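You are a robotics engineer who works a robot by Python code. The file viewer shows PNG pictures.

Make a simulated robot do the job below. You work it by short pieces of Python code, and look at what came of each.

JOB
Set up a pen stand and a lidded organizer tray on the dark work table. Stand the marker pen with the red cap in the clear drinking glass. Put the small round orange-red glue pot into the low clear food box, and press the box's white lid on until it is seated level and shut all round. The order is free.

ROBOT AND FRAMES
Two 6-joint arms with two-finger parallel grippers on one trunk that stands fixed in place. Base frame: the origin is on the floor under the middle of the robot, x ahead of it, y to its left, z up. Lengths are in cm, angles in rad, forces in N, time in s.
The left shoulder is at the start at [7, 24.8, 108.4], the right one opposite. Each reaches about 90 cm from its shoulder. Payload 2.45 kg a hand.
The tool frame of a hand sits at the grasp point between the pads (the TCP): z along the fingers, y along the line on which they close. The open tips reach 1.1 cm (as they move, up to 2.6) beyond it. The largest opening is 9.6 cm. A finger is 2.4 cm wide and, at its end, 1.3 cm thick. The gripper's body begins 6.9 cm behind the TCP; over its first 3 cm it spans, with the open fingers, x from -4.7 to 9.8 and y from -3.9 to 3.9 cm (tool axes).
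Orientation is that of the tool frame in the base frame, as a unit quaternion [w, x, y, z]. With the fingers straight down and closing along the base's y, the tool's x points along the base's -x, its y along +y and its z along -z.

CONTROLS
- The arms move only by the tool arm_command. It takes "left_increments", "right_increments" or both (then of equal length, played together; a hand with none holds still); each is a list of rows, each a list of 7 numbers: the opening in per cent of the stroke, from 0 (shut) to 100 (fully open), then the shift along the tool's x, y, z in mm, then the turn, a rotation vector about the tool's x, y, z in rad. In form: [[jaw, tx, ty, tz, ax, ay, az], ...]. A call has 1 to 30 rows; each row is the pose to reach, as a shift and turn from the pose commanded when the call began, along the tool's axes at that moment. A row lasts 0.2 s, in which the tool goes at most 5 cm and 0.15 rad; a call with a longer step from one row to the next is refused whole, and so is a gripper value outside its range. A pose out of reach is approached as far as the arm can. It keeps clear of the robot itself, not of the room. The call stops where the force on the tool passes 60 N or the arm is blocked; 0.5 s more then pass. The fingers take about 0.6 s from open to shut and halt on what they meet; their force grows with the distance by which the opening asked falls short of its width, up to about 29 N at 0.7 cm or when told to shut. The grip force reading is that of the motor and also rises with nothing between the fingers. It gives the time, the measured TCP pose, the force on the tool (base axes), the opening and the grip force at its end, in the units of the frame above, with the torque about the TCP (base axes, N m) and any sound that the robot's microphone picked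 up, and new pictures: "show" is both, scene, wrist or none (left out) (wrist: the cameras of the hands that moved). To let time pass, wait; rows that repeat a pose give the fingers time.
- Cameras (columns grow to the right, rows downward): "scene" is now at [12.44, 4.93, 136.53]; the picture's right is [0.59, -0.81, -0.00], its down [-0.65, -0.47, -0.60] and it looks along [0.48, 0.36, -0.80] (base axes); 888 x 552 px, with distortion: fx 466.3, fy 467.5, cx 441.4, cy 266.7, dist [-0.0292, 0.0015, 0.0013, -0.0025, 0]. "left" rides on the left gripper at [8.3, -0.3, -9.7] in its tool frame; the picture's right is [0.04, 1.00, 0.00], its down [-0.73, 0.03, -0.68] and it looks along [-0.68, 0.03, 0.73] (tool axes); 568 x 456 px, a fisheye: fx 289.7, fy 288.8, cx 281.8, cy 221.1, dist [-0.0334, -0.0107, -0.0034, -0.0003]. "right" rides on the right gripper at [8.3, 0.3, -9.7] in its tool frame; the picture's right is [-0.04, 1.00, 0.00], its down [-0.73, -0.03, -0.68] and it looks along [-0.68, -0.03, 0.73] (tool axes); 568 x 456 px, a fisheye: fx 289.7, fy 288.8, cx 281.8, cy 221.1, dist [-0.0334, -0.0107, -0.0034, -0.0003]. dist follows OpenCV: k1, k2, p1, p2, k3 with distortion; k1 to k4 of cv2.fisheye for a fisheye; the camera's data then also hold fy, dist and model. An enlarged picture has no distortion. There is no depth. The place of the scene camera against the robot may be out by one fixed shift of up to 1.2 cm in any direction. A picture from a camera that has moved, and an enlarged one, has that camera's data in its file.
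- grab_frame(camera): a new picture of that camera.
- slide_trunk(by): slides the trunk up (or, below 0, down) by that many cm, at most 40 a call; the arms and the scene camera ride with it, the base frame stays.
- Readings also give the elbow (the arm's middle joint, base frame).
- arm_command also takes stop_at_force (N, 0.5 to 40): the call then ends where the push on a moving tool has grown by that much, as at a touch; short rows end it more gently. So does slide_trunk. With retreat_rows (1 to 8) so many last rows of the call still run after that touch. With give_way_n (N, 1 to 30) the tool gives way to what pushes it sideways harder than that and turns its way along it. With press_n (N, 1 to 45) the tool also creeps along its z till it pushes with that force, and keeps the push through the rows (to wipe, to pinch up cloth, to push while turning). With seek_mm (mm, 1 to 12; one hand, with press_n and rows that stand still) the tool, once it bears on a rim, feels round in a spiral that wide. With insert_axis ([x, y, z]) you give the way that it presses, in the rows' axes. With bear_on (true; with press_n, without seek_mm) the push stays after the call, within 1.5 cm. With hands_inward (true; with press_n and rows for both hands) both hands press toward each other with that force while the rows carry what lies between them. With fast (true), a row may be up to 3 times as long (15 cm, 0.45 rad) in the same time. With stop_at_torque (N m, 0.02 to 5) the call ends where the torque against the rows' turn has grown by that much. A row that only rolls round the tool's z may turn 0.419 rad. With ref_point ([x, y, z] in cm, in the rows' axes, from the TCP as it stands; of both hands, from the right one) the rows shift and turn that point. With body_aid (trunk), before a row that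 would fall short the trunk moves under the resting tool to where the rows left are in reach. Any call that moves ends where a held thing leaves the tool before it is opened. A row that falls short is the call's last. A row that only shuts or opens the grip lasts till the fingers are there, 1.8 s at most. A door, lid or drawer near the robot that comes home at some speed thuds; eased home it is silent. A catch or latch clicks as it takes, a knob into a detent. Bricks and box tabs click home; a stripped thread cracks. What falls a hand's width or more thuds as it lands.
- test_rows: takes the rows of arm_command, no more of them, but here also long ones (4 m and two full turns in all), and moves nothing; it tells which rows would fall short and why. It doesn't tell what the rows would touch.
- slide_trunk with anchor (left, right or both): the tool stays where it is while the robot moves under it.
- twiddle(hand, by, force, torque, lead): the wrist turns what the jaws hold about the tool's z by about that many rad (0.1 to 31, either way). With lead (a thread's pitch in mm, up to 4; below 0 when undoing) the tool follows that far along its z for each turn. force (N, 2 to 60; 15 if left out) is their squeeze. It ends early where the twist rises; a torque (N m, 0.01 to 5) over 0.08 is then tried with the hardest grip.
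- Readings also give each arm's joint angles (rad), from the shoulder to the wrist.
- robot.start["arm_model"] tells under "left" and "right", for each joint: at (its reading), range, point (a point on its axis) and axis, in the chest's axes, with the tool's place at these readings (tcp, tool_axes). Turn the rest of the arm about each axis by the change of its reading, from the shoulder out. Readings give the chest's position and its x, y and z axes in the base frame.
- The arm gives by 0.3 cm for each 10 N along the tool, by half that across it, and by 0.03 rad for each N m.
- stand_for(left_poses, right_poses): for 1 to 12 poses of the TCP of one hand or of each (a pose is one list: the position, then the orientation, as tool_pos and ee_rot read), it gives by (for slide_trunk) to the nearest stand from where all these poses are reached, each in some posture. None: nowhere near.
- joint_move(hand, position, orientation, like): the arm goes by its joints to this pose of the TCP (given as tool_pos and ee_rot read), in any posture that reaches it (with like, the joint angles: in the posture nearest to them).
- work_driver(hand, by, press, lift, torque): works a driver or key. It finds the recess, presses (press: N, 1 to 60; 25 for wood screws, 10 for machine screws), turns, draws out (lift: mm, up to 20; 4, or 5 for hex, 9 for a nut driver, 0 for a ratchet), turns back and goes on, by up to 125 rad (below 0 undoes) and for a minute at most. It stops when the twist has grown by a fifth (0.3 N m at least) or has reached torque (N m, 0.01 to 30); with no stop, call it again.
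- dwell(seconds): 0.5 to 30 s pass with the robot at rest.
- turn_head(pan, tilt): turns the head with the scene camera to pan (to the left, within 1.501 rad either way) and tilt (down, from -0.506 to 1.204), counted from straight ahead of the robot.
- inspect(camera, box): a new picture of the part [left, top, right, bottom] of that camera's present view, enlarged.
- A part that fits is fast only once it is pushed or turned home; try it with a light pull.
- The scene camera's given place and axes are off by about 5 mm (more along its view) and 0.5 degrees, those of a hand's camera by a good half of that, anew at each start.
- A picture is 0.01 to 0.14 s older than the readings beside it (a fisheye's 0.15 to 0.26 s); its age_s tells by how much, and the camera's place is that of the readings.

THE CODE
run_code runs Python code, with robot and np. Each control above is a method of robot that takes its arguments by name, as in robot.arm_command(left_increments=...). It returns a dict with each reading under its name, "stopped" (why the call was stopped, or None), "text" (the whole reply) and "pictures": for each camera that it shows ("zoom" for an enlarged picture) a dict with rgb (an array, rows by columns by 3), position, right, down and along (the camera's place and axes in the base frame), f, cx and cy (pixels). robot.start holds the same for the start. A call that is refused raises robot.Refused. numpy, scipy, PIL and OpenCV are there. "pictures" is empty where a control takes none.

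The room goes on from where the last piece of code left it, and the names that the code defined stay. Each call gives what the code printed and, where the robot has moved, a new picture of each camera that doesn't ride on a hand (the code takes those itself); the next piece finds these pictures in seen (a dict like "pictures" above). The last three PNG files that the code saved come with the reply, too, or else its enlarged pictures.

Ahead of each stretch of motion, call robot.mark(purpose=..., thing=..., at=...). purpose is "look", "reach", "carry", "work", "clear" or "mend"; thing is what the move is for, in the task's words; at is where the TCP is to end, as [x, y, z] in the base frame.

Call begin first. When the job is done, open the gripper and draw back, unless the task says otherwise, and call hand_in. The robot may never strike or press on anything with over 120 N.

Request:
begin()

```text
The code runs in /workdir/runs/start0.
time: 0.0
left_tool_pos: [68.07, 24.87, 106.59]
left_ee_rot: [0.0, 0.0, 1.0, 0.0]
left_force: [-0.6, -0.8, -0.5]
left_wrist_torque: [0.02, 0.01, -0.01]
left_finger_gap: 9.59
left_grasp_force: 0.1
left_joint angles: [2.328, 0.0, 0.0, 0.997, 0.0, -1.326, 0.0]
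left_elbow: [36.47, 24.71, 132.11]
right_tool_pos: [67.9, -24.85, 100.99]
right_ee_rot: [-0.001, 0.0, 1.0, 0.0]
right_force: [0.4, -0.8, 0.1]
right_wrist_torque: [0.0, 0.05, 0.02]
right_finger_gap: 9.62
right_grasp_force: 0.0
right_joint angles: [2.286, 0.0, 0.0, 1.098, 0.0, -1.185, 0.0]
right_elbow: [37.53, -24.81, 130.78]
trunk travel left (down, up): [-56.9, 27.1]
chest position: [0.56, 0.08, 108.25]
chest axes: [[1.0, 0.0, -0.0048], [0.0, 1.0, 0.0], [0.0048, 0.0, 1.0]]
head pan, tilt: [0.63, 0.922]
at 0 s; pictures: scene
```

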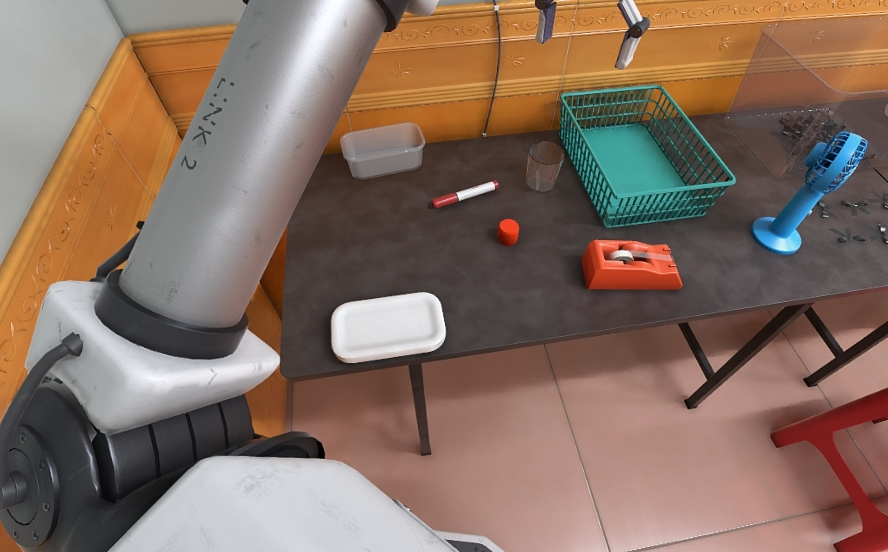

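```python
from PIL import Image
import cv2, json
print({k:(v if k not in('pictures',) else list(v)) for k,v in robot.start.items()})
def save(p,name): Image.fromarray(p['rgb']).save(name)
S0=robot.grab_frame(camera='scene')['pictures']['scene']
print({k:v for k,v in S0.items() if k!='rgb'})
L0=robot.grab_frame(camera='left')['pictures']['left']
R0=robot.grab_frame(camera='right')['pictures']['right']
print({k:v for k,v in L0.items() if k!='rgb'})
save(L0,'L0.png');save(R0,'R0.png')
Z=robot.inspect(camera='scene',box=[310,90,610,390])['pictures']['zoom']
print({k:v for k,v in Z.items() if k!='rgb'},Z['rgb'].shape)
save(Z,'Z0.png')
```

```text
{'stopped': None, 'text': 'time: 0.0\nleft_tool_pos: [68.07, 24.87, 106.59]\nleft_ee_rot: [0.0, 0.0, 1.0, 0.0]\nleft_force: [-0.6, -0.8, -0.5]\nleft_wrist_torque: [0.02, 0.01, -0.01]\nleft_finger_gap: 9.59\nleft_grasp_force: 0.1\nleft_joint angles: [2.328, 0.0, 0.0, 0.997, 0.0, -1.326, 0.0]\nleft_elbow: [36.47, 24.71, 132.11]\nright_tool_pos: [67.9, -24.85, 100.99]\nright_ee_rot: [-0.001, 0.0, 1.0, 0.0]\nright_force: [0.4, -0.8, 0.1]\nright_wrist_torque: [0.0, 0.05, 0.02]\nright_finger_gap: 9.62\nright_grasp_force: 0.0\nright_joint angles: [2.286, 0.0, 0.0, 1.098, 0.0, -1.185, 0.0]\nright_elbow: [37.53, -24.81, 130.78]\ntrunk travel left (down, up): [-56.9, 27.1]\nchest position: [0.56, 0.08, 108.25]\nchest axes: [[1.0, 0.0, -0.0048], [0.0, 1.0, 0.0], [0.0048, 0.0, 1.0]]\nhead pan, tilt: [0.63, 0.922]', 'time': 0.0, 'left_tool_pos': [68.07, 24.87, 106.59], 'left_ee_rot': [0.0, 0.0, 1.0, 0.0], 'left_force': [-0.6, -0.8, -0.5], 'left_wrist_torque': [0.02, 0.01, -0.01], 'left_finger_gap': 9.59, 'left_grasp_force': 0.1, 'left_joint angles': [2.328, 0.0, 0.0, 0.997, 0.0, -1.326, 0.0], 'left_elbow': [36.47, 24.71, 132.11], 'right_tool_pos':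 [67.9, -24.85, 100.99], 'right_ee_rot': [-0.001, 0.0, 1.0, 0.0], 'right_force': [0.4, -0.8, 0.1], 'right_wrist_torque': [0.0, 0.05, 0.02], 'right_finger_gap': 9.62, 'right_grasp_force': 0.0, 'right_joint angles': [2.286, 0.0, 0.0, 1.098, 0.0, -1.185, 0.0], 'right_elbow': [37.53, -24.81, 130.78], 'trunk travel left (down, up)': [-56.9, 27.1], 'chest position': [0.56, 0.08, 108.25], 'chest axes': [[1.0, 0.0, -0.0048], [0.0, 1.0, 0.0], [0.0048, 0.0, 1.0]], 'head pan, tilt': [0.63, 0.922], 'pictures': ['scene', 'right', 'left'], 'arm_model': {'left': {'at': [2.32844, 0.0, 0.0, 0.99746, -0.00017, -1.32645, 0.00035], 'range': [[-1.15192, 2.96706], [-0.40143, 2.56563], [0.0, 0.0], [0.03491, 2.51327], [-2.86234, 2.86234], [-2.00713, 2.00713], [-3.00197, 3.00197]], 'point': [[6.48, 17.59, 0.06], [6.48, 24.82, 0.06], [14.63, 24.82, 7.84], [35.79, 24.82, 23.77], [46.2, 24.82, 24.47], [66.78, 24.82, 19.54], [66.83, 24.82, 14.04]], 'axis': [[0.0, -1.0, 0.0], [-0.6907, 0.0, 0.7232], [0.0, 0.0, 0.0], [0.0, 1.0, 0.0], [-0.9725, 0.0, 0.2329], [-0.0001, -1.0, -0.0003], [-0.0094, -0.0003, 1.0]], 'slides': [False, False, False, False, False, False, False], 'tcp': [66.97, 24.83, -1.12], 'tool_axes': [[-1.0, -0.0002, -0.0094], [-0.0002, 1.0, 0.0003], [0.0094, 0.0003, -1.0]]}, 'right': {'at': [2.28638, 0.00017, 0.0, 1.09816, 0.0, -1.18455, 0.0], 'range': [[-1.15192, 2.96706], [-0.40143, 2.56563], [0.0, 0.0], [0.03491, 2.51327], [-2.86234, 2.86234], [-2.00713, 2.00713], [-3.00197, 3.00197]], 'point': [[6.48, -17.59, 0.06], [6.48, -24.83, 0.06], [14.95, -24.83, 7.49], [36.76, -24.83, 22.52], [47.16, -24.83, 21.73], [66.83, -24.83, 13.92], [66.88, -24.83, 8.42]], 'axis': [[0.0, -1.0, 0.0], [0.6597, 0.0, -0.7515], [0.0, 0.0, 0.0], [0.0001, 1.0, 0.0001], [0.9295, 0.0, -0.3687], [0.0, -1.0, 0.0], [0.0086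, 0.0, -1.0]], 'slides': [False, False, False, False, False, False, False], 'tcp': [67.01, -24.83, -6.73], 'tool_axes': [[-1.0, 0.0, -0.0086], [0.0, 1.0, 0.0], [0.0086, 0.0, -1.0]]}}}
{'position': array([ 12.44,   4.93, 136.53]), 'right': array([ 0.5888, -0.8083, -0.0028]), 'down': array([-0.6466, -0.469 , -0.6017]), 'along': array([ 0.485 ,  0.3561, -0.7987]), 'f': 466.3, 'cx': 441.4, 'cy': 266.7, 'fy': 467.5, 'dist': array([-0.0292,  0.0015,  0.0013, -0.0025,  0.    ]), 'model': 'radial', 'age_s': 0.034}
{'position': array([ 59.72,  24.51, 116.29]), 'right': array([-3.950e-02,  9.992e-01,  4.000e-04]), 'down': array([0.7331, 0.0287, 0.6795]), 'along': array([ 0.6789,  0.0271, -0.7336]), 'f': 289.7, 'cx': 281.8, 'cy': 221.1, 'fy': 288.8, 'dist': array([-0.0334, -0.0107, -0.0034, -0.0003]), 'model': 'fisheye', 'age_s': 0.198}
{'position': array([ 12.44,   4.93, 136.53]), 'right': array([ 0.5888, -0.8083, -0.0028]), 'down': array([-0.6466, -0.469 , -0.6017]), 'along': array([ 0.485 ,  0.3561, -0.7987]), 'f': 848.1, 'cx': 408.5, 'cy': 324.2, 'age_s': 0.034} (549, 888, 3)
at 0 s; pictures: L0.png, R0.png, Z0.png
```

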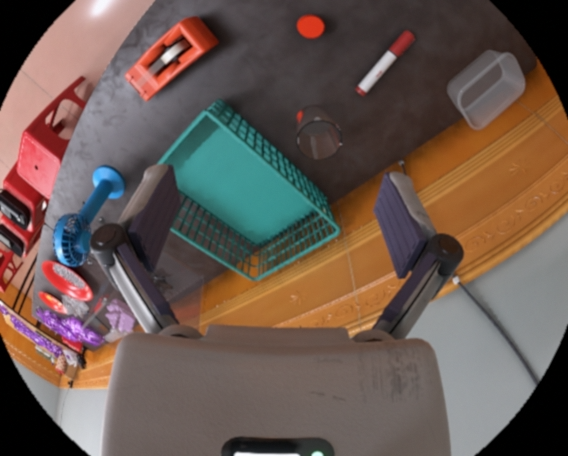

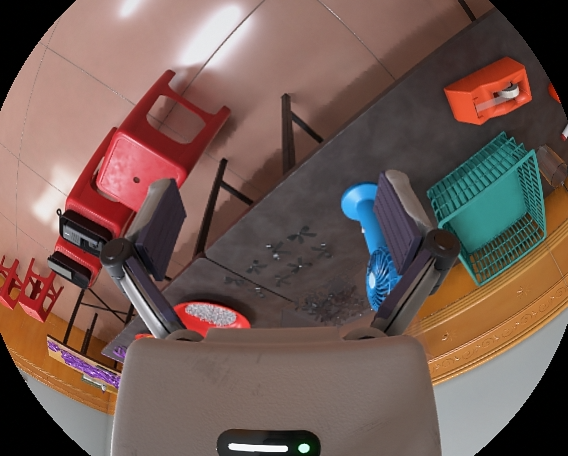

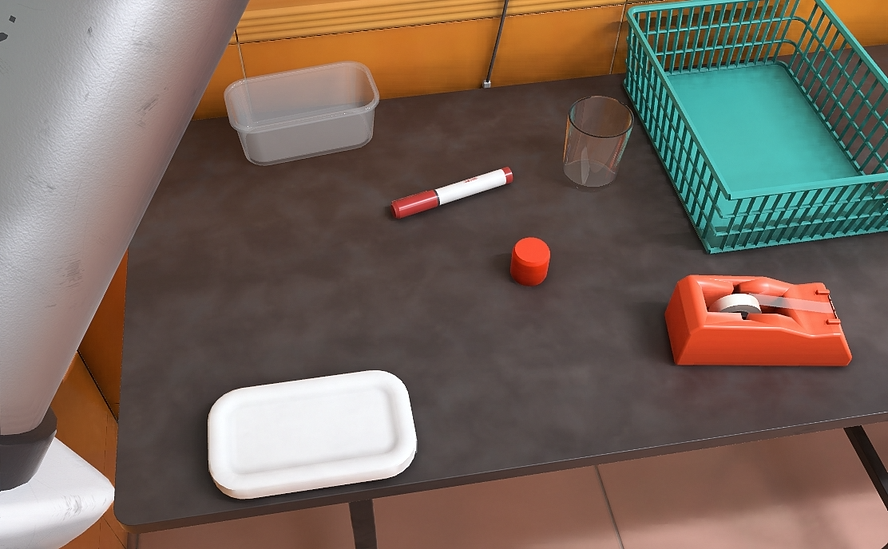

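```python
def zoom(cam,box,name=None):
    p=robot.inspect(camera=cam,box=box)['pictures']['zoom']
    if name: save(p,name)
    return p
Zb=zoom('scene',[325,105,445,195],'Zb.png')
Zl=zoom('scene',[315,275,465,380],'Zl.png')
Zm=zoom('scene',[420,130,590,255],'Zm.png')
for z in (Zb,Zl,Zm): print({k:v for k,v in z.items() if k!='rgb'},z['rgb'].shape)
```

```text
{'position': array([ 12.44,   4.93, 136.53]), 'right': array([ 0.5888, -0.8083, -0.0028]), 'down': array([-0.6466, -0.469 , -0.6017]), 'along': array([ 0.485 ,  0.3561, -0.7987]), 'f': 2827.9, 'cx': 786.6, 'cy': 983.7, 'age_s': 0.034} (549, 888, 3)
{'position': array([ 12.44,   4.93, 136.53]), 'right': array([ 0.5888, -0.8083, -0.0028]), 'down': array([-0.6466, -0.469 , -0.6017]), 'along': array([ 0.485 ,  0.3561, -0.7987]), 'f': 2442.6, 'cx': 712.9, 'cy': -43.2, 'age_s': 0.034} (549, 888, 3)
{'position': array([ 12.44,   4.93, 136.53]), 'right': array([ 0.5888, -0.8083, -0.0028]), 'down': array([-0.6466, -0.469 , -0.6017]), 'along': array([ 0.485 ,  0.3561, -0.7987]), 'f': 2035.9, 'cx': 163.1, 'cy': 600.3, 'age_s': 0.034} (549, 888, 3)
at 0 s; pictures: Zb.png, Zl.png, Zm.png
```

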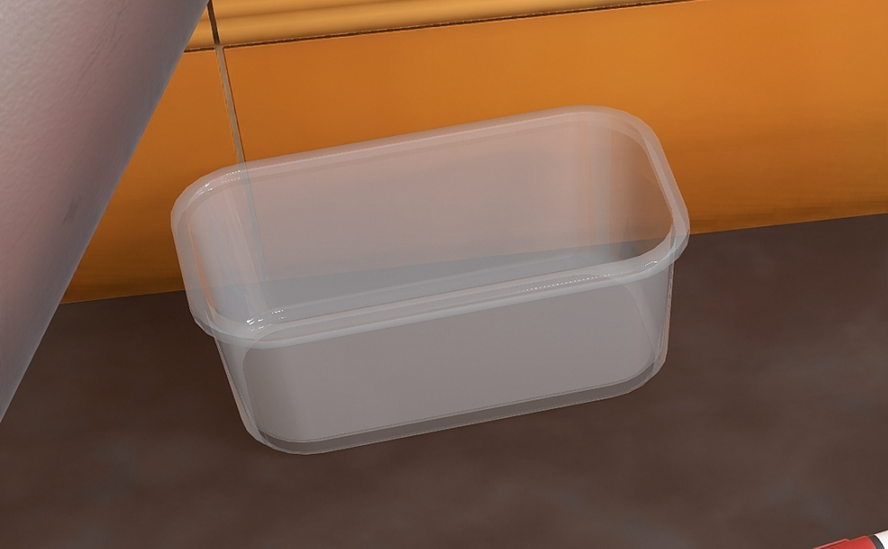

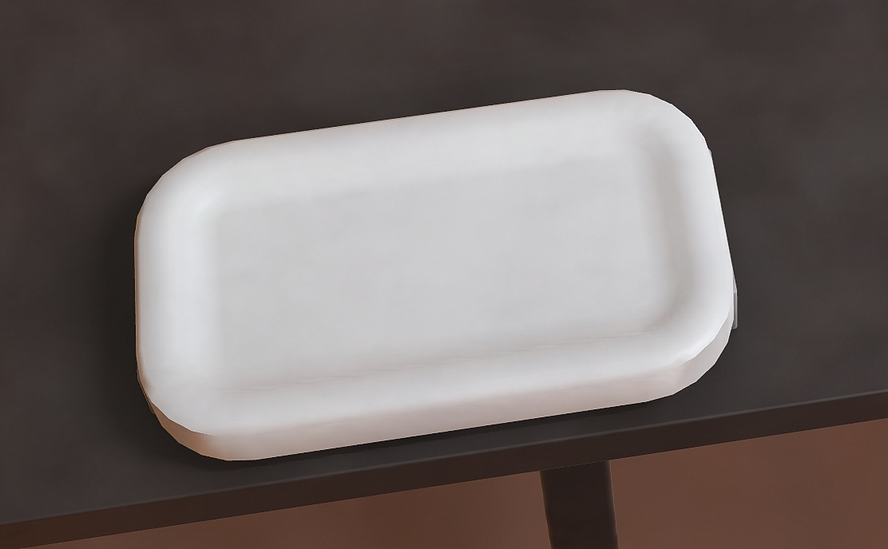

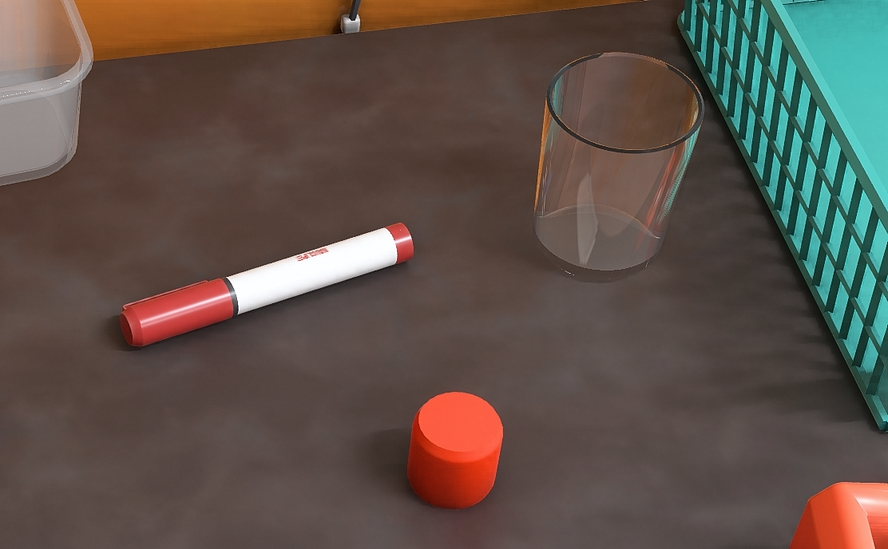

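```python
Lb=zoom('left',[430,35,540,140],'Lb.png')
Lm=zoom('left',[285,5,425,105],'Lm.png')
Lg=zoom('left',[275,90,365,170],'Lg.png')
for z in (Lb,Lm,Lg): print({k:v for k,v in z.items() if k!='rgb'},z['rgb'].shape)
```

```text
{'position': array([ 59.72,  24.51, 116.29]), 'right': array([-3.950e-02,  9.992e-01,  4.000e-04]), 'down': array([0.7331, 0.0287, 0.6795]), 'along': array([ 0.6789,  0.0271, -0.7336]), 'f': 311.8, 'cx': -101.0, 'cy': 668.6, 'age_s': 0.198} (568, 568, 3)
{'position': array([ 59.72,  24.51, 116.29]), 'right': array([-3.950e-02,  9.992e-01,  4.000e-04]), 'down': array([0.7331, 0.0287, 0.6795]), 'along': array([ 0.6789,  0.0271, -0.7336]), 'f': 774.4, 'cx': -9.4, 'cy': 886.4, 'age_s': 0.198} (568, 568, 3)
{'position': array([ 59.72,  24.51, 116.29]), 'right': array([-3.950e-02,  9.992e-01,  4.000e-04]), 'down': array([0.7331, 0.0287, 0.6795]), 'along': array([ 0.6789,  0.0271, -0.7336]), 'f': 1631.1, 'cx': 41.6, 'cy': 845.6, 'age_s': 0.198} (568, 568, 3)
at 0 s; pictures: Lb.png, Lm.png, Lg.png
```

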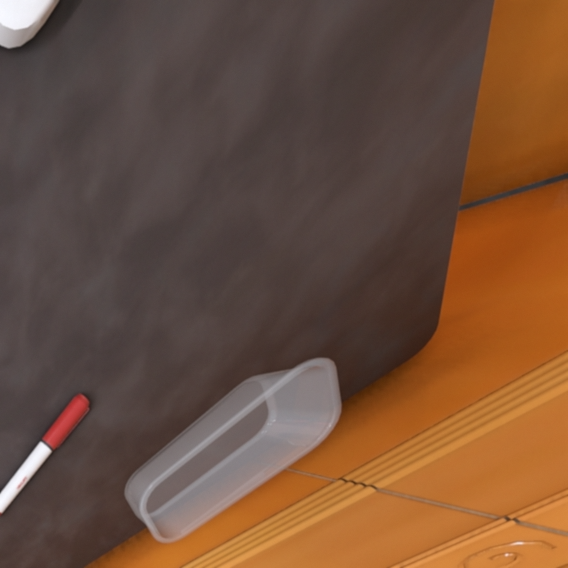

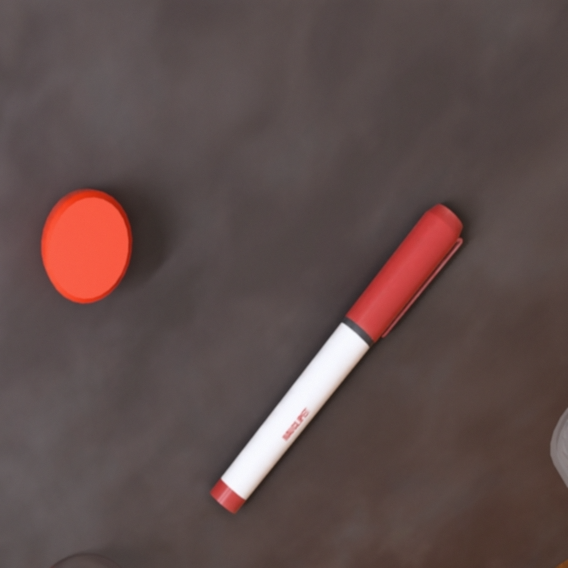

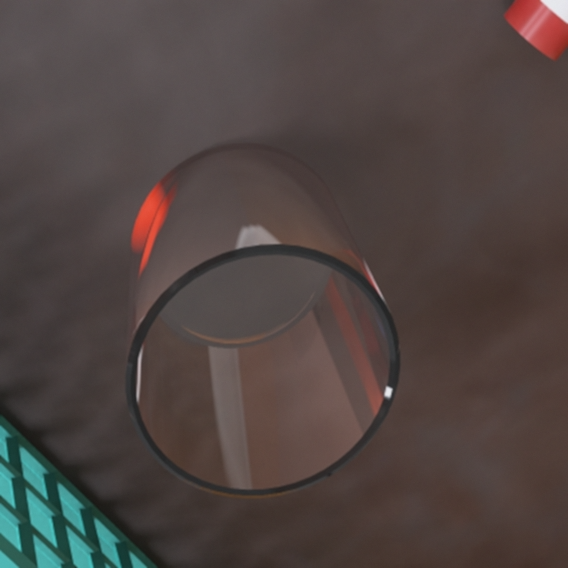

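```python
def ray(p,u,v):
    fx=p['f'];fy=p.get('fy',fx)
    K=np.array([[fx,0,p['cx']],[0,fy,p['cy']],[0,0,1.]])
    if 'dist' in p and p.get('model')=='fisheye':
        xy=cv2.fisheye.undistortPoints(np.array([[[u,v]]],float),K,np.array(p['dist'],float))[0,0]
    elif 'dist' in p:
        xy=cv2.undistortPoints(np.array([[[u,v]]],float),K,np.array(p['dist'],float))[0,0]
    else: xy=[(u-p['cx'])/fx,(v-p['cy'])/fy]
    d=xy[0]*np.array(p['right'])+xy[1]*np.array(p['down'])+np.array(p['along'])
    return np.array(p['position'],float),d/np.linalg.norm(d)
def proj(p,P):
    P=np.atleast_2d(np.array(P,float))-p['position']
    c=np.stack([P@p['right'],P@p['down'],P@p['along']],1)
    fx=p['f'];fy=p.get('fy',fx)
    K=np.array([[fx,0,p['cx']],[0,fy,p['cy']],[0,0,1.]])
    if p.get('model')=='fisheye':
        r=np.hypot(c[:,0],c[:,1]);th=np.arctan2(r,c[:,2]);k=p['dist']
        td=th*(1+k[0]*th**2+k[1]*th**4+k[2]*th**6+k[3]*th**8)
        return np.stack([fx*td*c[:,0]/r+p['cx'],fy*td*c[:,1]/r+p['cy']],1)
    if 'dist' in p:
        return cv2.projectPoints(c,np.zeros(3),np.zeros(3),K,np.array(p['dist'],float))[0][:,0]
    return np.stack([fx*c[:,0]/c[:,2]+p['cx'],fy*c[:,1]/c[:,2]+p['cy']],1)
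def tri(*obs):
    A=np.zeros((3,3));b=np.zeros(3);rs=[]
    for p,u,v in obs:
        o,d=ray(p,u,v);M=np.eye(3)-np.outer(d,d);A+=M;b+=M@o;rs.append((o,M))
    X=np.linalg.solve(A,b)
    return X.round(2),[round(float(np.linalg.norm(M@(X-o))),2) for o,M in rs]
def onz(p,u,v,z):
    o,d=ray(p,u,v);return (o+d*(z-o[2])/d[2])
print('pot top',tri((Zm,460,422),(Lm,89,248)))
print('pen capend',tri((Zm,127,328),(Lm,447,211)))
print('pen tail',tri((Zm,408,241),(Lm,222,504)))
print('pen ring',tri((Zm,232,296),(Lm,358,333)))
print('glass rim',tri((Zm,625,102),(Lg,262,370)))
print('glass bot',tri((Zm,599,238),(Lg,241,255)))
```

```text
pot top (array([62.04, 27.77, 77.31]), [0.7, 0.7])
pen capend (array([60.3 , 42.31, 75.34]), [0.42, 0.42])
pen tail (array([71.56, 35.79, 75.33]), [0.66, 0.66])
pen ring (array([64.4 , 40.02, 75.36]), [0.6, 0.6])
glass rim (array([76.75, 29.47, 82.31]), [0.7, 0.7])
glass bot (array([77.62, 29.73, 74.1 ]), [0.82, 0.82])
at 0 s; pictures: none, as the robot has not moved
```

```python
Rt=zoom('right',[435,45,568,200],'Rt.png')
Lt=zoom('left',[115,5,345,125],'Lt.png')
St=zoom('scene',[540,70,760,305],'St.png')
for z in (Rt,Lt,St): print({k:v for k,v in z.items() if k!='rgb'},z['rgb'].shape)
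```

```text
{'position': array([ 59.77, -24.65, 110.72]), 'right': array([3.780e-02, 9.993e-01, 4.000e-04]), 'down': array([ 0.7346, -0.0281,  0.678 ]), 'along': array([ 0.6775, -0.0252, -0.7351]), 'f': 275.4, 'cx': -22.8, 'cy': 590.4, 'age_s': 0.207} (568, 568, 3)
{'position': array([ 59.72,  24.51, 116.29]), 'right': array([-3.950e-02,  9.992e-01,  4.000e-04]), 'down': array([0.7331, 0.0287, 0.6795]), 'along': array([ 0.6789,  0.0271, -0.7336]), 'f': 466.0, 'cx': 433.2, 'cy': 647.3, 'age_s': 0.198} (568, 568, 3)
{'position': array([ 12.44,   4.93, 136.53]), 'right': array([ 0.5888, -0.8083, -0.0028]), 'down': array([-0.6466, -0.469 , -0.6017]), 'along': array([ 0.485 ,  0.3561, -0.7987]), 'f': 1067.9, 'cx': -44.0, 'cy': 461.1, 'age_s': 0.034} (549, 888, 3)
at 0 s; pictures: Rt.png, Lt.png, St.png
```

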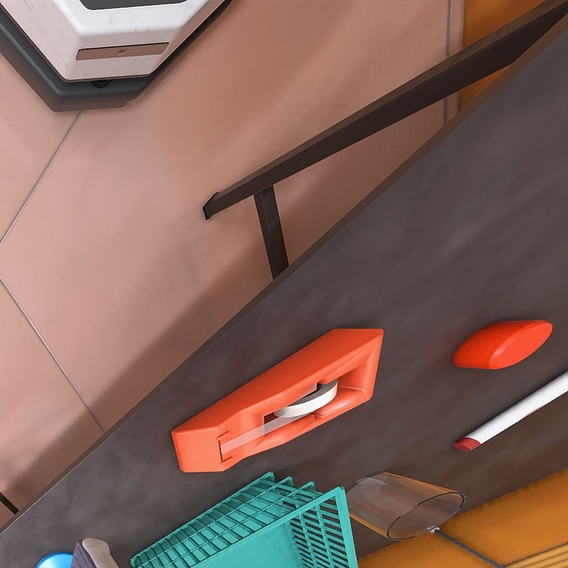

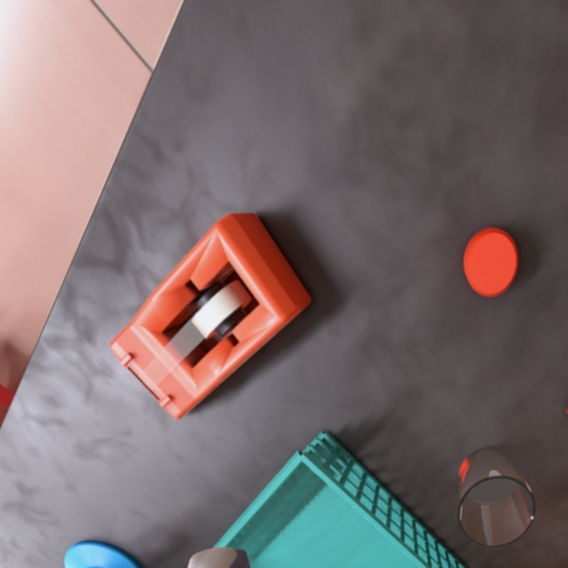

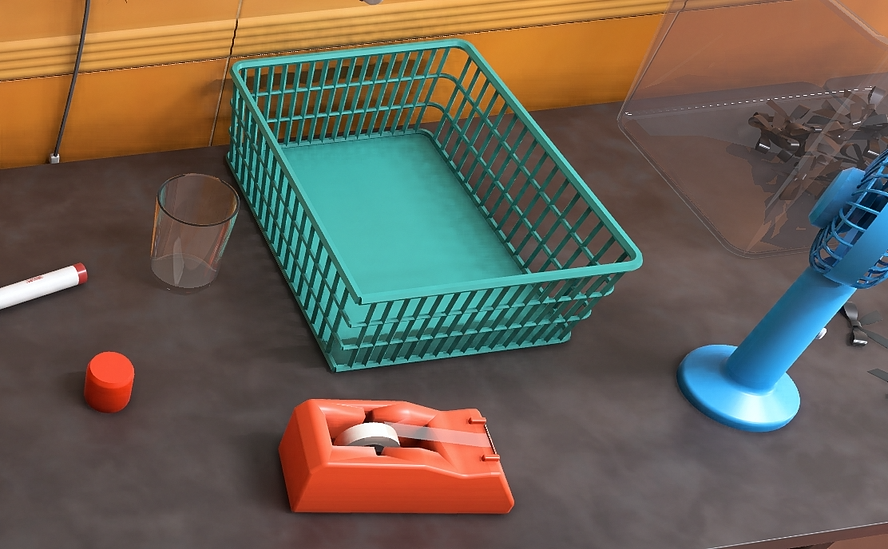

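```python
print('pot top',tri((Rt,526,343),(Lm,89,248)),tri((Rt,526,343),(Zm,460,422)))
print('pen tail',tri((Rt,461,447),(Lm,222,504)),tri((Rt,461,447),(Zm,408,241)))
print('glass rim',tri((Rt,426,516),(Lg,262,370)),tri((Rt,426,516),(Zm,625,102)))
print('tape corner',tri((Rt,383,329),(Lt,233,213)))
print('basket corner',tri((Rt,343,487),(Lt,298,452)),tri((St,359,303),(Lt,298,452)))
Sf=zoom('scene',[515,0,675,85],'Sf.png');print({k:v for k,v in Sf.items() if k!='rgb'})
print(proj(Sf,[[68.07,24.87+4.8,106.59],[68.07,24.87-4.8,106.59],[68.07,24.87+4.8,105.49],[68.07,24.87-4.8,105.49]]))
```

```text
pot top (array([62.11, 28.7 , 74.72]), [0.15, 0.15]) (array([62.49, 27.13, 76.28]), [0.51, 0.51])
pen tail (array([72.5 , 37.42, 72.01]), [0.13, 0.13]) (array([72.51, 35.54, 73.7 ]), [0.52, 0.52])
glass rim (array([78.2 , 30.64, 79.17]), [0.14, 0.14]) (array([78.14, 29.22, 80.61]), [0.61, 0.61])
tape corner (array([60.38, 12.01, 76.45]), [0.29, 0.29])
basket corner (array([73.23, 14.92, 80.85]), [0.17, 0.17]) (array([72.95, 14.67, 82.37]), [0.76, 0.76])
{'position': array([ 12.44,   4.93, 136.53]), 'right': array([ 0.5888, -0.8083, -0.0028]), 'down': array([-0.6466, -0.469 , -0.6017]), 'along': array([ 0.485 ,  0.3561, -0.7987]), 'f': 2508.4, 'cx': -399.9, 'cy': 1497.8, 'age_s': 0.034}
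[[139.62331749 255.92072309]
 [518.21052472 381.14740148]
 [131.92660449 301.3353264 ]
 [504.23486254 427.35328073]]
at 0 s; pictures: Sf.png
```

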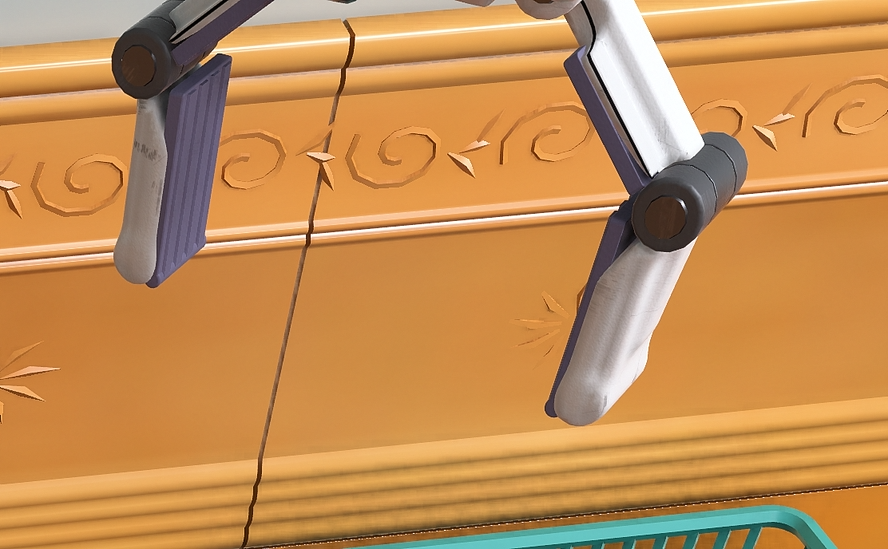

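```python
from scipy.optimize import least_squares
from scipy.spatial.transform import Rotation as Rot
CORR={'scene':np.zeros(6),'left':np.zeros(6),'right':np.zeros(6)}
def cor(p,cam,c=None):
    c=CORR[cam] if c is None else c
    Rm=np.stack([p['right'],p['down'],p['along']],1)
    q=dict(p);q['position']=np.array(p['position'])+(c[:3] if cam=='scene' else Rm@c[:3])
    R2=Rm@Rot.from_rotvec(c[3:]).as_matrix()
    q['right'],q['down'],q['along']=R2.T
    return q
OBS={'pot':[('scene',Zm,460,422),('left',Lm,89,248),('right',Rt,526,343)],
'cap':[('scene',Zm,127,328),('left',Lm,447,211)],
'tail':[('scene',Zm,408,241),('left',Lm,222,504),('right',Rt,461,447)],
'ring':[('scene',Zm,232,296),('left',Lm,358,333)],
'grim':[('scene',Zm,625,102),('left',Lg,262,370),('right',Rt,426,516)],
'bask':[('scene',St,359,303),('left',Lt,298,452),('right',Rt,343,487)],
}
KNOWN=[('scene',Sf,155,288,[66.95,29.67,105.49]),('scene',Sf,206,245,[69.19,29.67,105.49]),('scene',Sf,546,413,[66.95,20.07,105.49])]
def ba():
    names=list(OBS);cams=list(CORR)
    X0=np.concatenate([tri(*[(cor(p,c),u,v) for c,p,u,v in OBS[n]])[0] for n in names])
    def res(x):
        C={c:x[6*i:6*i+6] for i,c in enumerate(cams)};r=[]
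        for i,n in enumerate(names):
            X=x[18+3*i:21+3*i]
            for c,p,u,v in OBS[n]:
                o,d=ray(cor(p,c,C[c]),u,v);e=X-o;r+=list((e-d*(d@e))/0.1)
        for c,p,u,v,X in KNOWN:
            o,d=ray(cor(p,c,C[c]),u,v);e=np.array(X)-o;r+=list((e-d*(d@e))/0.15)
        r+=list(C['scene'][:3]/0.8)+list(C['scene'][3:]/0.008)
        for c in('left','right'): r+=list(C[c][:3]/0.25)+list(C[c][3:]/0.005)
        return np.array(r)
    s=least_squares(res,np.concatenate([np.concatenate([CORR[c] for c in cams]),X0]))
    for i,c in enumerate(cams): CORR[c]=s.x[6*i:6*i+6];print(c,CORR[c].round(4))
    P={n:s.x[18+3*i:21+3*i] for i,n in enumerate(names)}
    for n in P: print(n,P[n].round(2))
    print('cost',s.cost,len(s.fun))
    return P
P=ba()
```

```text
scene [-0.7524  0.432  -0.2736 -0.0044 -0.0068  0.0008]
left [-0.0878  0.0642  0.1615 -0.0018 -0.0014 -0.0025]
right [ 0.1015 -0.0451 -0.0832  0.0005  0.0022  0.0014]
pot [62.15 28.41 75.26]
cap [60.46 43.71 72.81]
tail [72.37 36.99 72.6 ]
ring [64.83 41.39 72.67]
grim [78.04 30.41 79.67]
bask [73.17 14.93 81.14]
cost 5.780593505750577 75
at 0 s; pictures: none, as the robot has not moved
```

```python
Lb2=zoom('left',[462,62,512,112],'Lb2.png');print({k:v for k,v in Lb2.items() if k in('f','cx','cy')})
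def ortho(p,cam,cx,cy,z,half=12,s=30,name=None):
    q=cor(p,cam);n=int(2*half*s)
    jj,ii=np.meshgrid(np.arange(n),np.arange(n))
    X=cx+half-ii/s;Y=cy+half-jj/s
    uv=proj(q,np.stack([X.ravel(),Y.ravel(),np.full(X.size,z)],1)).reshape(n,n,2).astype(np.float32)
    im=cv2.remap(p['rgb'],uv[...,0],uv[...,1],cv2.INTER_LINEAR)
    if name: Image.fromarray(im).save(name)
    return im
ortho(S0,'scene',55,40,71.8,half=40,s=11,name='o.png')
q=cor(Zl,'scene')
for u,v in [(235,141),(600,90),(711,160),(732,280),(670,370),(215,434),(136,230),(139,370)]: print(onz(q,u,v,73.3).round(2))
print('bottom')
for u,v in [(235,460),(650,400)]: print(onz(q,u,v,71.8).round(2))
```

```text
{'f': 1042.8, 'cx': -821.5, 'cy': 1014.9}
[35.05 41.27 73.3 ]
[43.06 33.4  73.3 ]
[43.03 29.11 73.3 ]
[40.06 26.17 73.3 ]
[36.66 25.89 73.3 ]
[27.54 35.04 73.3 ]
[31.01 41.51 73.3 ]
[27.72 38.19 73.3 ]
bottom
[27.66 34.73 71.8 ]
[36.14 26.27 71.8 ]
at 0 s; pictures: Lb2.png, o.png
```

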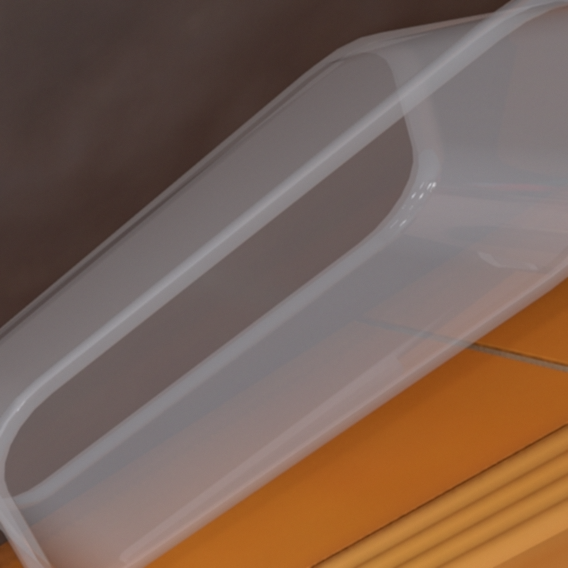

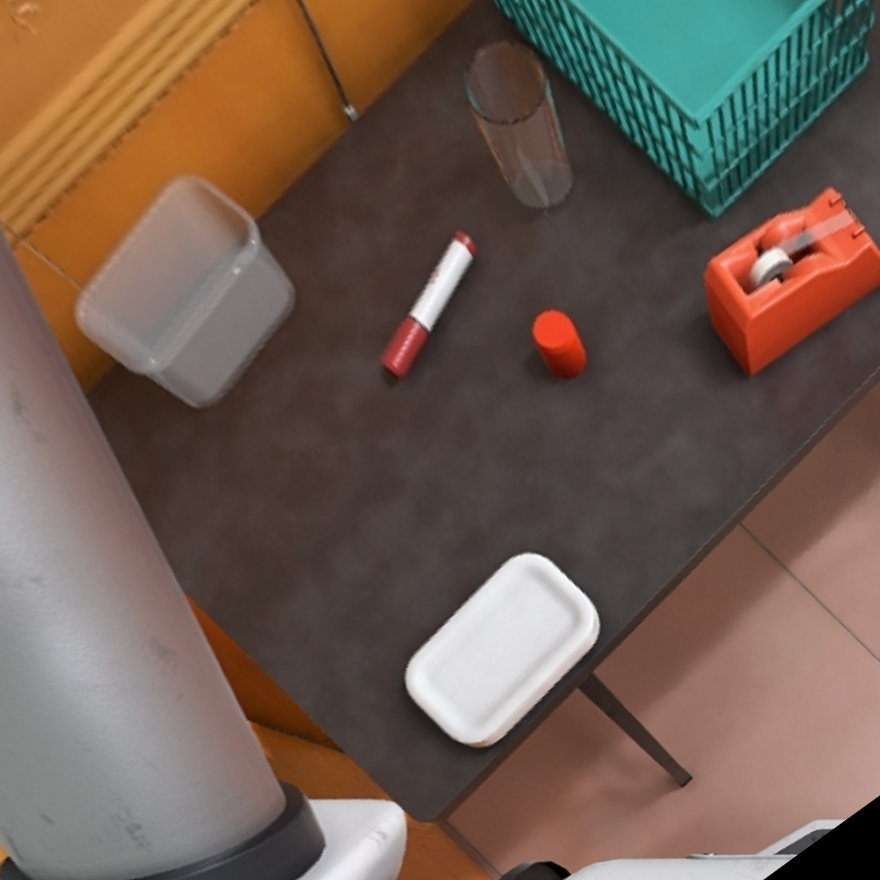

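```python
def rr_sd(P,cx,cy,yaw,a,b,r):
    d=P[...,:2]-[cx,cy];c,s=np.cos(yaw),np.sin(yaw)
    x=np.abs(d[...,0]*c+d[...,1]*s)-(a-r);y=np.abs(-d[...,0]*s+d[...,1]*c)-(b-r)
    return np.hypot(np.maximum(x,0),np.maximum(y,0))+np.minimum(np.maximum(x,y),0)-r
def rr_pts(cx,cy,yaw,a,b,r,z,n=10):
    out=[]
    for k,(sx,sy) in enumerate([(1,1),(-1,1),(-1,-1),(1,-1)]):
        for t in np.linspace(k*np.pi/2,(k+1)*np.pi/2,n): out.append([sx*(a-r)+r*np.cos(t),sy*(b-r)+r*np.sin(t)])
    o=np.array(out);c,s=np.cos(yaw),np.sin(yaw)
    return np.stack([cx+o[:,0]*c-o[:,1]*s,cy+o[:,0]*s+o[:,1]*c,np.full(len(o),z)],1)
top_s=[(240,165),(400,137),(570,106),(620,108),(652,128),(180,195),(205,175),(672,175)]
low_s=[(685,245),(650,277),(450,313),(260,348),(215,337),(192,316)]
top_l=[(335,366),(341,405),(332,430),(310,452),(185,535),(165,542)]
low_l=[(141,505),(147,488),(300,366),(220,424)]
def f(x):
    r=[]
    for p,c,pts,dz in((Zb,'scene',top_s,0),(Zb,'scene',low_s,-0.4),(Lb,'left',top_l,0),(Lb,'left',low_l,-0.4)):
        Pp=np.array([onz(cor(p,c),u,v,x[6]+dz) for u,v in pts]);r+=list(rr_sd(Pp,*x[:6]))
    return r
s=least_squares(f,[63,60,-0.8,8,4.5,2,78]);print(s.x.round(3),np.round(s.fun,2));BOX=s.x
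for u,v in [(320,454),(450,428),(620,393),(665,360),(245,425)]:
    Pp=onz(cor(Zb,'scene'),u,v,71.8);print(Pp.round(2),rr_sd(Pp,*BOX[:6]))
Zl1=zoom('scene',[325,295,385,370],'Zl1.png')
Zl2=zoom('scene',[400,285,460,360],'Zl2.png')
for z in (Zl1,Zl2): print({k:v for k,v in z.items() if k in('f','cx','cy')})
```

```text
[65.143 59.73  -0.678  8.153  4.488  2.626 77.379] [-0.16 -0.11  0.02  0.12  0.05 -0.04 -0.06  0.02  0.02  0.04 -0.09  0.06
  0.01  0.01 -0.02  0.01  0.1   0.18 -0.07  0.04 -0.18 -0.07 -0.15  0.25]
[58.74 59.77 71.8 ] -0.4992800702793714
[62.22 57.08 71.8 ] -0.5944538393424321
[66.89 53.54 71.8 ] -0.7697253325495712
[69.1  53.33 71.8 ] -0.9315683421674597
[58.32 62.76 71.8 ] -0.9449439391581327
{'f': 3419.8, 'cx': 1077.5, 'cy': -207.2}
{'f': 3423.7, 'cx': 527.2, 'cy': -134.3}
at 0 s; pictures: Zl1.png, Zl2.png
```

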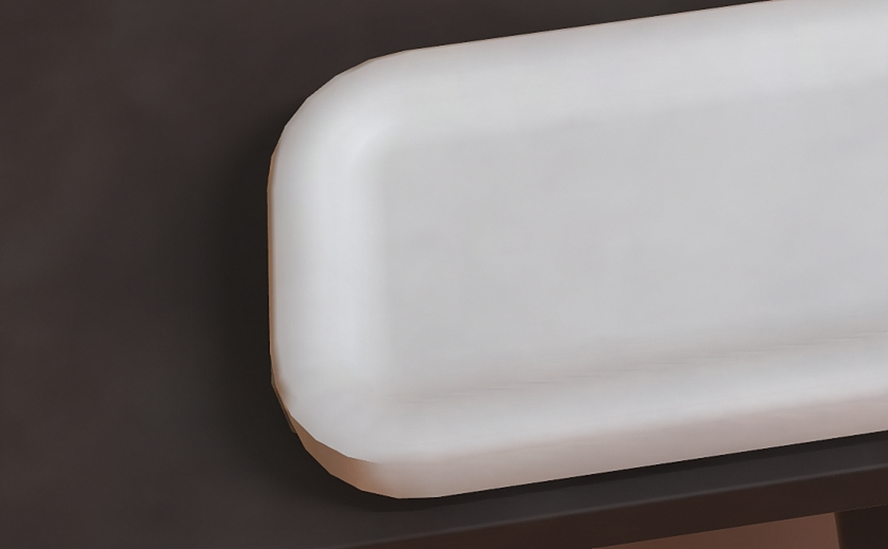

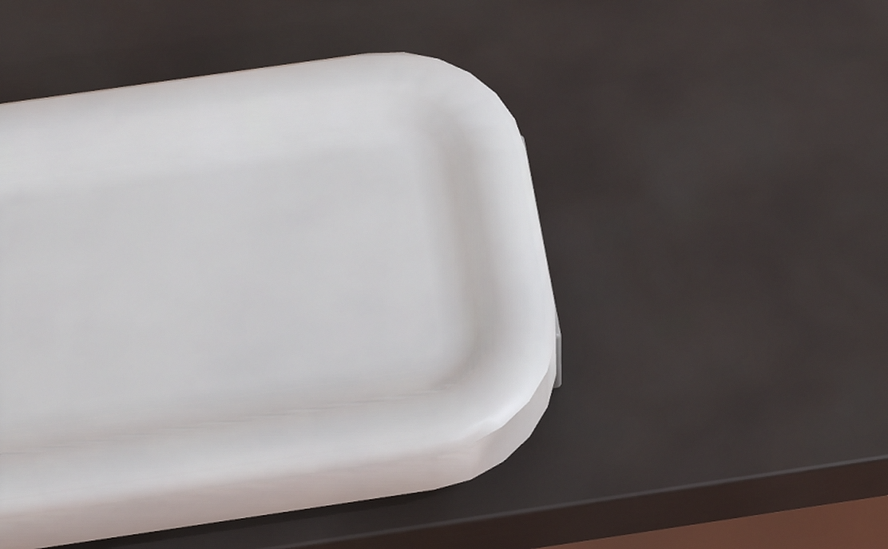

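```python
def vheight(p,c,top,bot,zb):
    B=onz(cor(p,c),*bot,zb);o,d=ray(cor(p,c),*top)
    t=((B-o)[:2]@d[:2])/(d[:2]@d[:2]);return B.round(2),(o+t*d).round(2)
print(vheight(Zl2,'scene',(560,335),(561,387),71.8))
print(vheight(Zl1,'scene',(378,462),(398,497),71.8))
print(vheight(Zl2,'scene',(500,426),(505,461),71.8))
top=[(Zl,235,141),(Zl,420,115),(Zl2,370,53),(Zl2,405,52),(Zl2,440,58),(Zl2,470,72),(Zl2,496,93),(Zl2,515,120),(Zl2,540,250),(Zl2,556,340),(Zl2,547,375),(Zl2,500,426),(Zl1,378,462),(Zl1,346,456),(Zl1,316,441),(Zl1,291,416),(Zl1,276,380),(Zl1,272,195),(Zl1,285,127),(Zl1,306,97),(Zl1,335,74),(Zl1,408,51)]
bot=[(Zl1,398,497),(Zl1,362,490),(Zl1,330,473),(Zl1,440,496),(Zl1,800,442),(Zl2,200,520),(Zl2,435,489),(Zl2,472,479),(Zl2,505,461),(Zl2,532,434)]
for zb in(71.3,71.8,72.3):
    def f(x):
        return [rr_sd(onz(cor(p,'scene'),u,v,x[6]),*x[:6]) for p,u,v in top]+[rr_sd(onz(cor(p,'scene'),u,v,zb),*x[:6]) for p,u,v in bot]
    s=least_squares(f,[35,34,-0.78,8.5,4.8,2.5,73.3]);print(zb,s.x.round(3),np.abs(s.fun).max().round(2))
for u,v in [(0,523),(444,458),(887,391)]: print(onz(cor(Zl,'scene'),u,v,71.8).round(2))
```

```text
(array([39.5 , 25.59, 71.8 ]), array([39.49, 25.6 , 74.05]))
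(array([27.54, 34.91, 71.8 ]), array([27.43, 34.96, 73.53]))
(array([37.42, 25.52, 71.8 ]), array([37.37, 25.58, 73.36]))
71.3 [35.701 34.034 -0.78   8.667  4.963  2.818 72.886] 0.05
71.8 [35.516 33.814 -0.78   8.6    4.925  2.797 73.374] 0.05
72.3 [35.331 33.593 -0.78   8.533  4.887  2.775 73.862] 0.05
[22.34 38.77 71.8 ]
[31.22 29.93 71.8 ]
[40.42 20.87 71.8 ]
at 0 s; pictures: none, as the robot has not moved
```

```python
AM=robot.start['arm_model']['left']
def fk(q,chest=None,full=False):
    chest=np.array(robot.start['chest position']) if chest is None else np.array(chest)
    CA=np.array(robot.start['chest axes']).T
    Rm=np.eye(3);t=np.zeros(3);pts=[]
    for i in range(7):
        a=np.array(AM['axis'][i]);p=np.array(AM['point'][i]);pts.append(chest+CA@(Rm@p+t))
        if np.linalg.norm(a)<.5: continue
        Ri=Rot.from_rotvec(a/np.linalg.norm(a)*(q[i]-AM['at'][i])).as_matrix()
        t=t+Rm@(p-Ri@p);Rm=Rm@Ri
    pos=chest+CA@(Rm@np.array(AM['tcp'])+t);Rt_=CA@Rm@np.array(AM['tool_axes']).T
    return (pos,Rt_,pts) if full else (pos,Rt_)
IDX=[0,1,3,4,5,6];RG=np.array(AM['range'])[IDX]
def ik(pos,Rm,q0,chest=None):
    def f(x):
        q=np.zeros(7);q[IDX]=x;p,R_=fk(q,chest)
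        return np.r_[p-pos,20*Rot.from_matrix(R_@Rm.T).as_rotvec()]
    s=least_squares(f,np.clip(np.array(q0)[IDX],RG[:,0]+1e-4,RG[:,1]-1e-4),bounds=(RG[:,0],RG[:,1]))
    q=np.zeros(7);q[IDX]=s.x;return q,np.linalg.norm(s.fun)
print(fk(AM['at']))
for e in(0.035,0.1,0.2,0.3,0.4,0.5,0.6):
    q=np.array(AM['at']);q[3]=e;pts=fk(q,full=True)[2];print(e,np.linalg.norm(pts[5]-pts[1]))
# wall
print('clip',tri((cor(S0,'scene'),484,134),(cor(L0,'left'),402,163)))
print('groove/joint',tri((cor(Zb,'scene'),218,48),(cor(Lb,'left'),340,480)))
print('corner',tri((cor(S0,'scene'),125,36),(cor(S0,'scene'),125,36.01)) if False else '')
def Rtool(yaw,pitch=0,roll=0):
    # yaw: heading of tool's -x ; pitch>0: fingers lean toward heading
    return (Rot.from_euler('z',yaw)*Rot.from_euler('y',-pitch)*Rot.from_euler('x',roll)).as_matrix()@np.diag([-1.,1,-1])
def quat(Rm):
    x,y,z,w=Rot.from_matrix(Rm).as_quat();return [w,x,y,z]
def qR(q): return Rot.from_quat([q[1],q[2],q[3],q[0]]).as_matrix()
for nm,pos,Rm in [('pot',[62.15,28.4,75.5],Rtool(0.5)),('box',[65.1,59.7,76],Rtool(0.89)),('boxlean',[65.1,59.7,76],Rtool(0.89,0.25)),('pen',[69.6,38.6,74.6],Rtool(-0.51)),('glass',[75,32,82],Rtool(-0.51,1.1)),('lid',[30,39,73.5],Rtool(-0.78)),('lidon',[59.3,64.4,77.5],Rtool(-0.68)),('press',[65.1,59.7,80],Rtool(-0.68))]:
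    for dz in(0,-8,-12):
        q,e=ik(pos,Rm,AM['at'],np.array(robot.start['chest position'])+[0,0,dz]);print(nm,dz,q.round(2),round(e,2))
    print(robot.stand_for(left_poses=[list(pos)+quat(Rm)])['text'])
```

```text
(array([ 67.524624,  24.91    , 106.808544]), array([[-1.00004512e+00, -1.98560000e-04,  4.60000000e-03],
       [-2.00000000e-04,  1.00000000e+00,  3.00000000e-04],
       [-4.60000000e-03,  3.00960000e-04, -1.00004512e+00]]))
0.035 68.79378917341957
0.1 68.92053588479978
0.2 68.97460731436458
0.3 68.8577737430631
0.4 68.5703348324237
0.5 68.11302804525226
0.6 67.48702732986878
clip (array([85.4 , 48.38, 71.36]), [0.07, 0.07])
groove/joint (array([65.54, 69.  , 79.97]), [0.19, 0.19])
corner 
pot 0 [ 1.99  0.08  0.    1.41 -0.06 -0.58  0.48] 0.0
pot -8 [ 2.15  0.08  0.    1.47 -0.07 -0.69  0.49] 0.0
pot -12 [ 2.23  0.08  0.    1.47 -0.07 -0.75  0.49] 0.0
by: -10.0
box 0 [ 1.57  0.54  0.    0.37  0.   -1.2   0.35] 0.0
box -8 [ 1.8   0.56  0.    0.55 -0.13 -1.22  0.39] 0.0
box -12 [ 1.88  0.56  0.    0.57 -0.17 -1.27  0.4 ] 0.0
by: None
boxlean 0 [ 1.84  0.56  0.    0.94 -0.37 -0.65  0.61] 0.0
boxlean -8 [ 2.03  0.58  0.    1.02 -0.48 -0.75  0.66] 0.0
boxlean -12 [ 2.11  0.58  0.    1.03 -0.51 -0.82  0.66] 0.0
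by: -10.0
pen 0 [ 1.75  0.23  0.    0.84 -0.05 -0.91 -0.7 ] 0.0
pen -8 [ 1.92  0.24  0.    0.93 -0.1  -0.98 -0.68] 0.0
pen -12 [ 1.99  0.24  0.    0.95 -0.11 -1.04 -0.67] 0.0
by: -10.0
glass 0 [ 1.91  0.36  0.    1.39  1.98 -0.73 -2.69] 0.0
glass -8 [ 2.1   0.38  0.    1.48  1.88 -0.64 -2.6 ] 0.0
glass -12 [ 2.19  0.39  0.    1.51  1.8  -0.59 -2.52] 0.0
by: -10.0
lid 0 [ 2.3   1.07  0.    2.43 -2.12 -0.75  0.55] 0.0
lid -8 [ 2.85  1.51  0.    2.51 -1.77 -1.35  0.19] 0.13
lid -12 [ 2.97  1.43  0.    2.51 -1.61 -1.37  0.18] 0.65
by: 0.0
lidon 0 [ 1.8   0.68  0.    0.75 -0.17 -1.01 -1.26] 0.0
lidon -8 [ 2.    0.7   0.    0.82 -0.31 -1.11 -1.2 ] 0.0
lidon -12 [ 2.08  0.7   0.    0.82 -0.35 -1.17 -1.18] 0.0
by: None
press 0 [ 1.7   0.55  0.    0.5  -0.08 -1.19 -1.2 ] 0.0
press -8 [ 1.88  0.56  0.    0.57 -0.17 -1.27 -1.17] 0.0
press -12 [ 1.94  0.56  0.    0.55 -0.2  -1.34 -1.16] 0.0
by: None
at 0 s; pictures: scene
```

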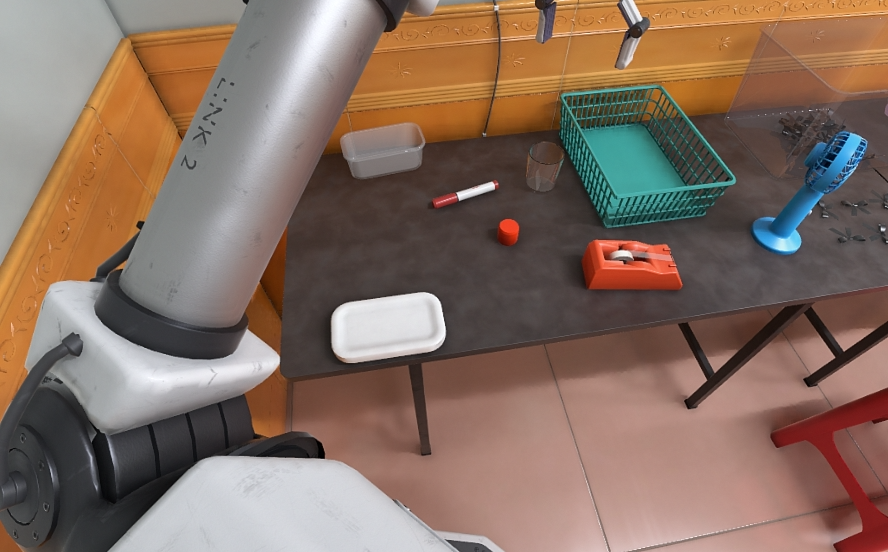

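```python
from scipy.spatial.transform import Slerp
from scipy.interpolate import PchipInterpolator
ST=dict(robot.start)
def cur(): return np.array(ST['left_tool_pos'],float),qR(ST['left_ee_rot'])
def row(pos,Rm,jaw,base=None):
    p0,R0_=cur() if base is None else base
    return [float(jaw)]+list(map(float,R0_.T@(np.array(pos)-p0)*10))+list(map(float,Rot.from_matrix(R0_.T@Rm).as_rotvec()))
o,d=ray(cor(S0,'scene'),125,36);N=np.array([.7071,.7071,0]);U=np.array([.7071,-.7071,0])
X=o+d*(95-o@N)/(d@N);print('room corner',X,X@U)
for nm,pos,Rm in [('pot',[62.15,28.4,75.5],Rtool(0.3,.25)),('box',[65.1,59.7,76],Rtool(0.89)),('boxlean',[65.1,59.7,76],Rtool(0.89,0.25)),('boxleanup',[65.1,59.7,86],Rtool(0.89,0.25)),('pen',[69.6,38.6,74.6],Rtool(-0.51)),('glass',[75,32,82],Rtool(-0.51,1.1)),('lid',[41,28,73.5],Rtool(2.36)),('lidon',[58.5,65,77.5],Rtool(-0.68)),('lidon+',[58.5,65,82.5],Rtool(-0.68)),('press',[65.1,59.7,80],Rtool(-0.68))]:
    print(nm,robot.test_rows(left_increments=[row(pos,Rm,100)])['text'])
    q,e=ik(pos,Rm,AM['at']);el=fk(q,full=True)[2][3];print('   ',q.round(2),el.round(1),(el@U).round(1))
```

```text
room corner [41.76620054 92.58537632 98.85190901] -35.93423919185626
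pot every row is in reach
    [ 2.05  0.05  0.    1.63 -0.46 -0.19  0.69] [ 41.8  26.8 122.7] 10.6
box every row is in reach
    [ 1.57  0.54  0.    0.37  0.   -1.2   0.35] [ 39.3  44.2 105. ] -3.5
boxlean every row is in reach
    [ 1.84  0.56  0.    0.94 -0.37 -0.65  0.61] [ 38.6  44.7 113.8] -4.3
boxleanup every row is in reach
    [ 2.07  0.58  0.    1.03 -0.5  -0.79  0.66] [ 36.2  45.5 120.5] -6.6
pen every row is in reach
    [ 1.75  0.23  0.    0.84 -0.05 -0.91 -0.7 ] [ 43.6  33.4 111.8] 7.2
glass every row is in reach
    [ 1.91  0.36  0.    1.39  1.98 -0.73 -2.69] [ 41.3  38.  117. ] 2.4
lid left hand would fall short: row 1 (row 1: joint 6 at its end (1 is at the shoulder); short by 3.7 cm and 0.192 rad; another posture of the arm reaches the last pose; with body_aid the robot looks for a place from which the rows are in reach)
    [2.13 0.14 0.   2.21 0.74 0.11 1.5 ] [ 40.2  30.3 125.3] 7.0
lidon every row is in reach
    [ 1.82  0.7   0.    0.77 -0.19 -1.   -1.26] [ 35.6  49.2 112.4] -9.6
lidon+ every row is in reach
    [ 1.95  0.72  0.    0.83 -0.29 -1.05 -1.22] [ 34.4  49.6 115.9] -10.7
press every row is in reach
    [ 1.7   0.55  0.    0.5  -0.08 -1.19 -1.2 ] [ 39.2  44.6 109.5] -3.8
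at 0 s; pictures: scene
```

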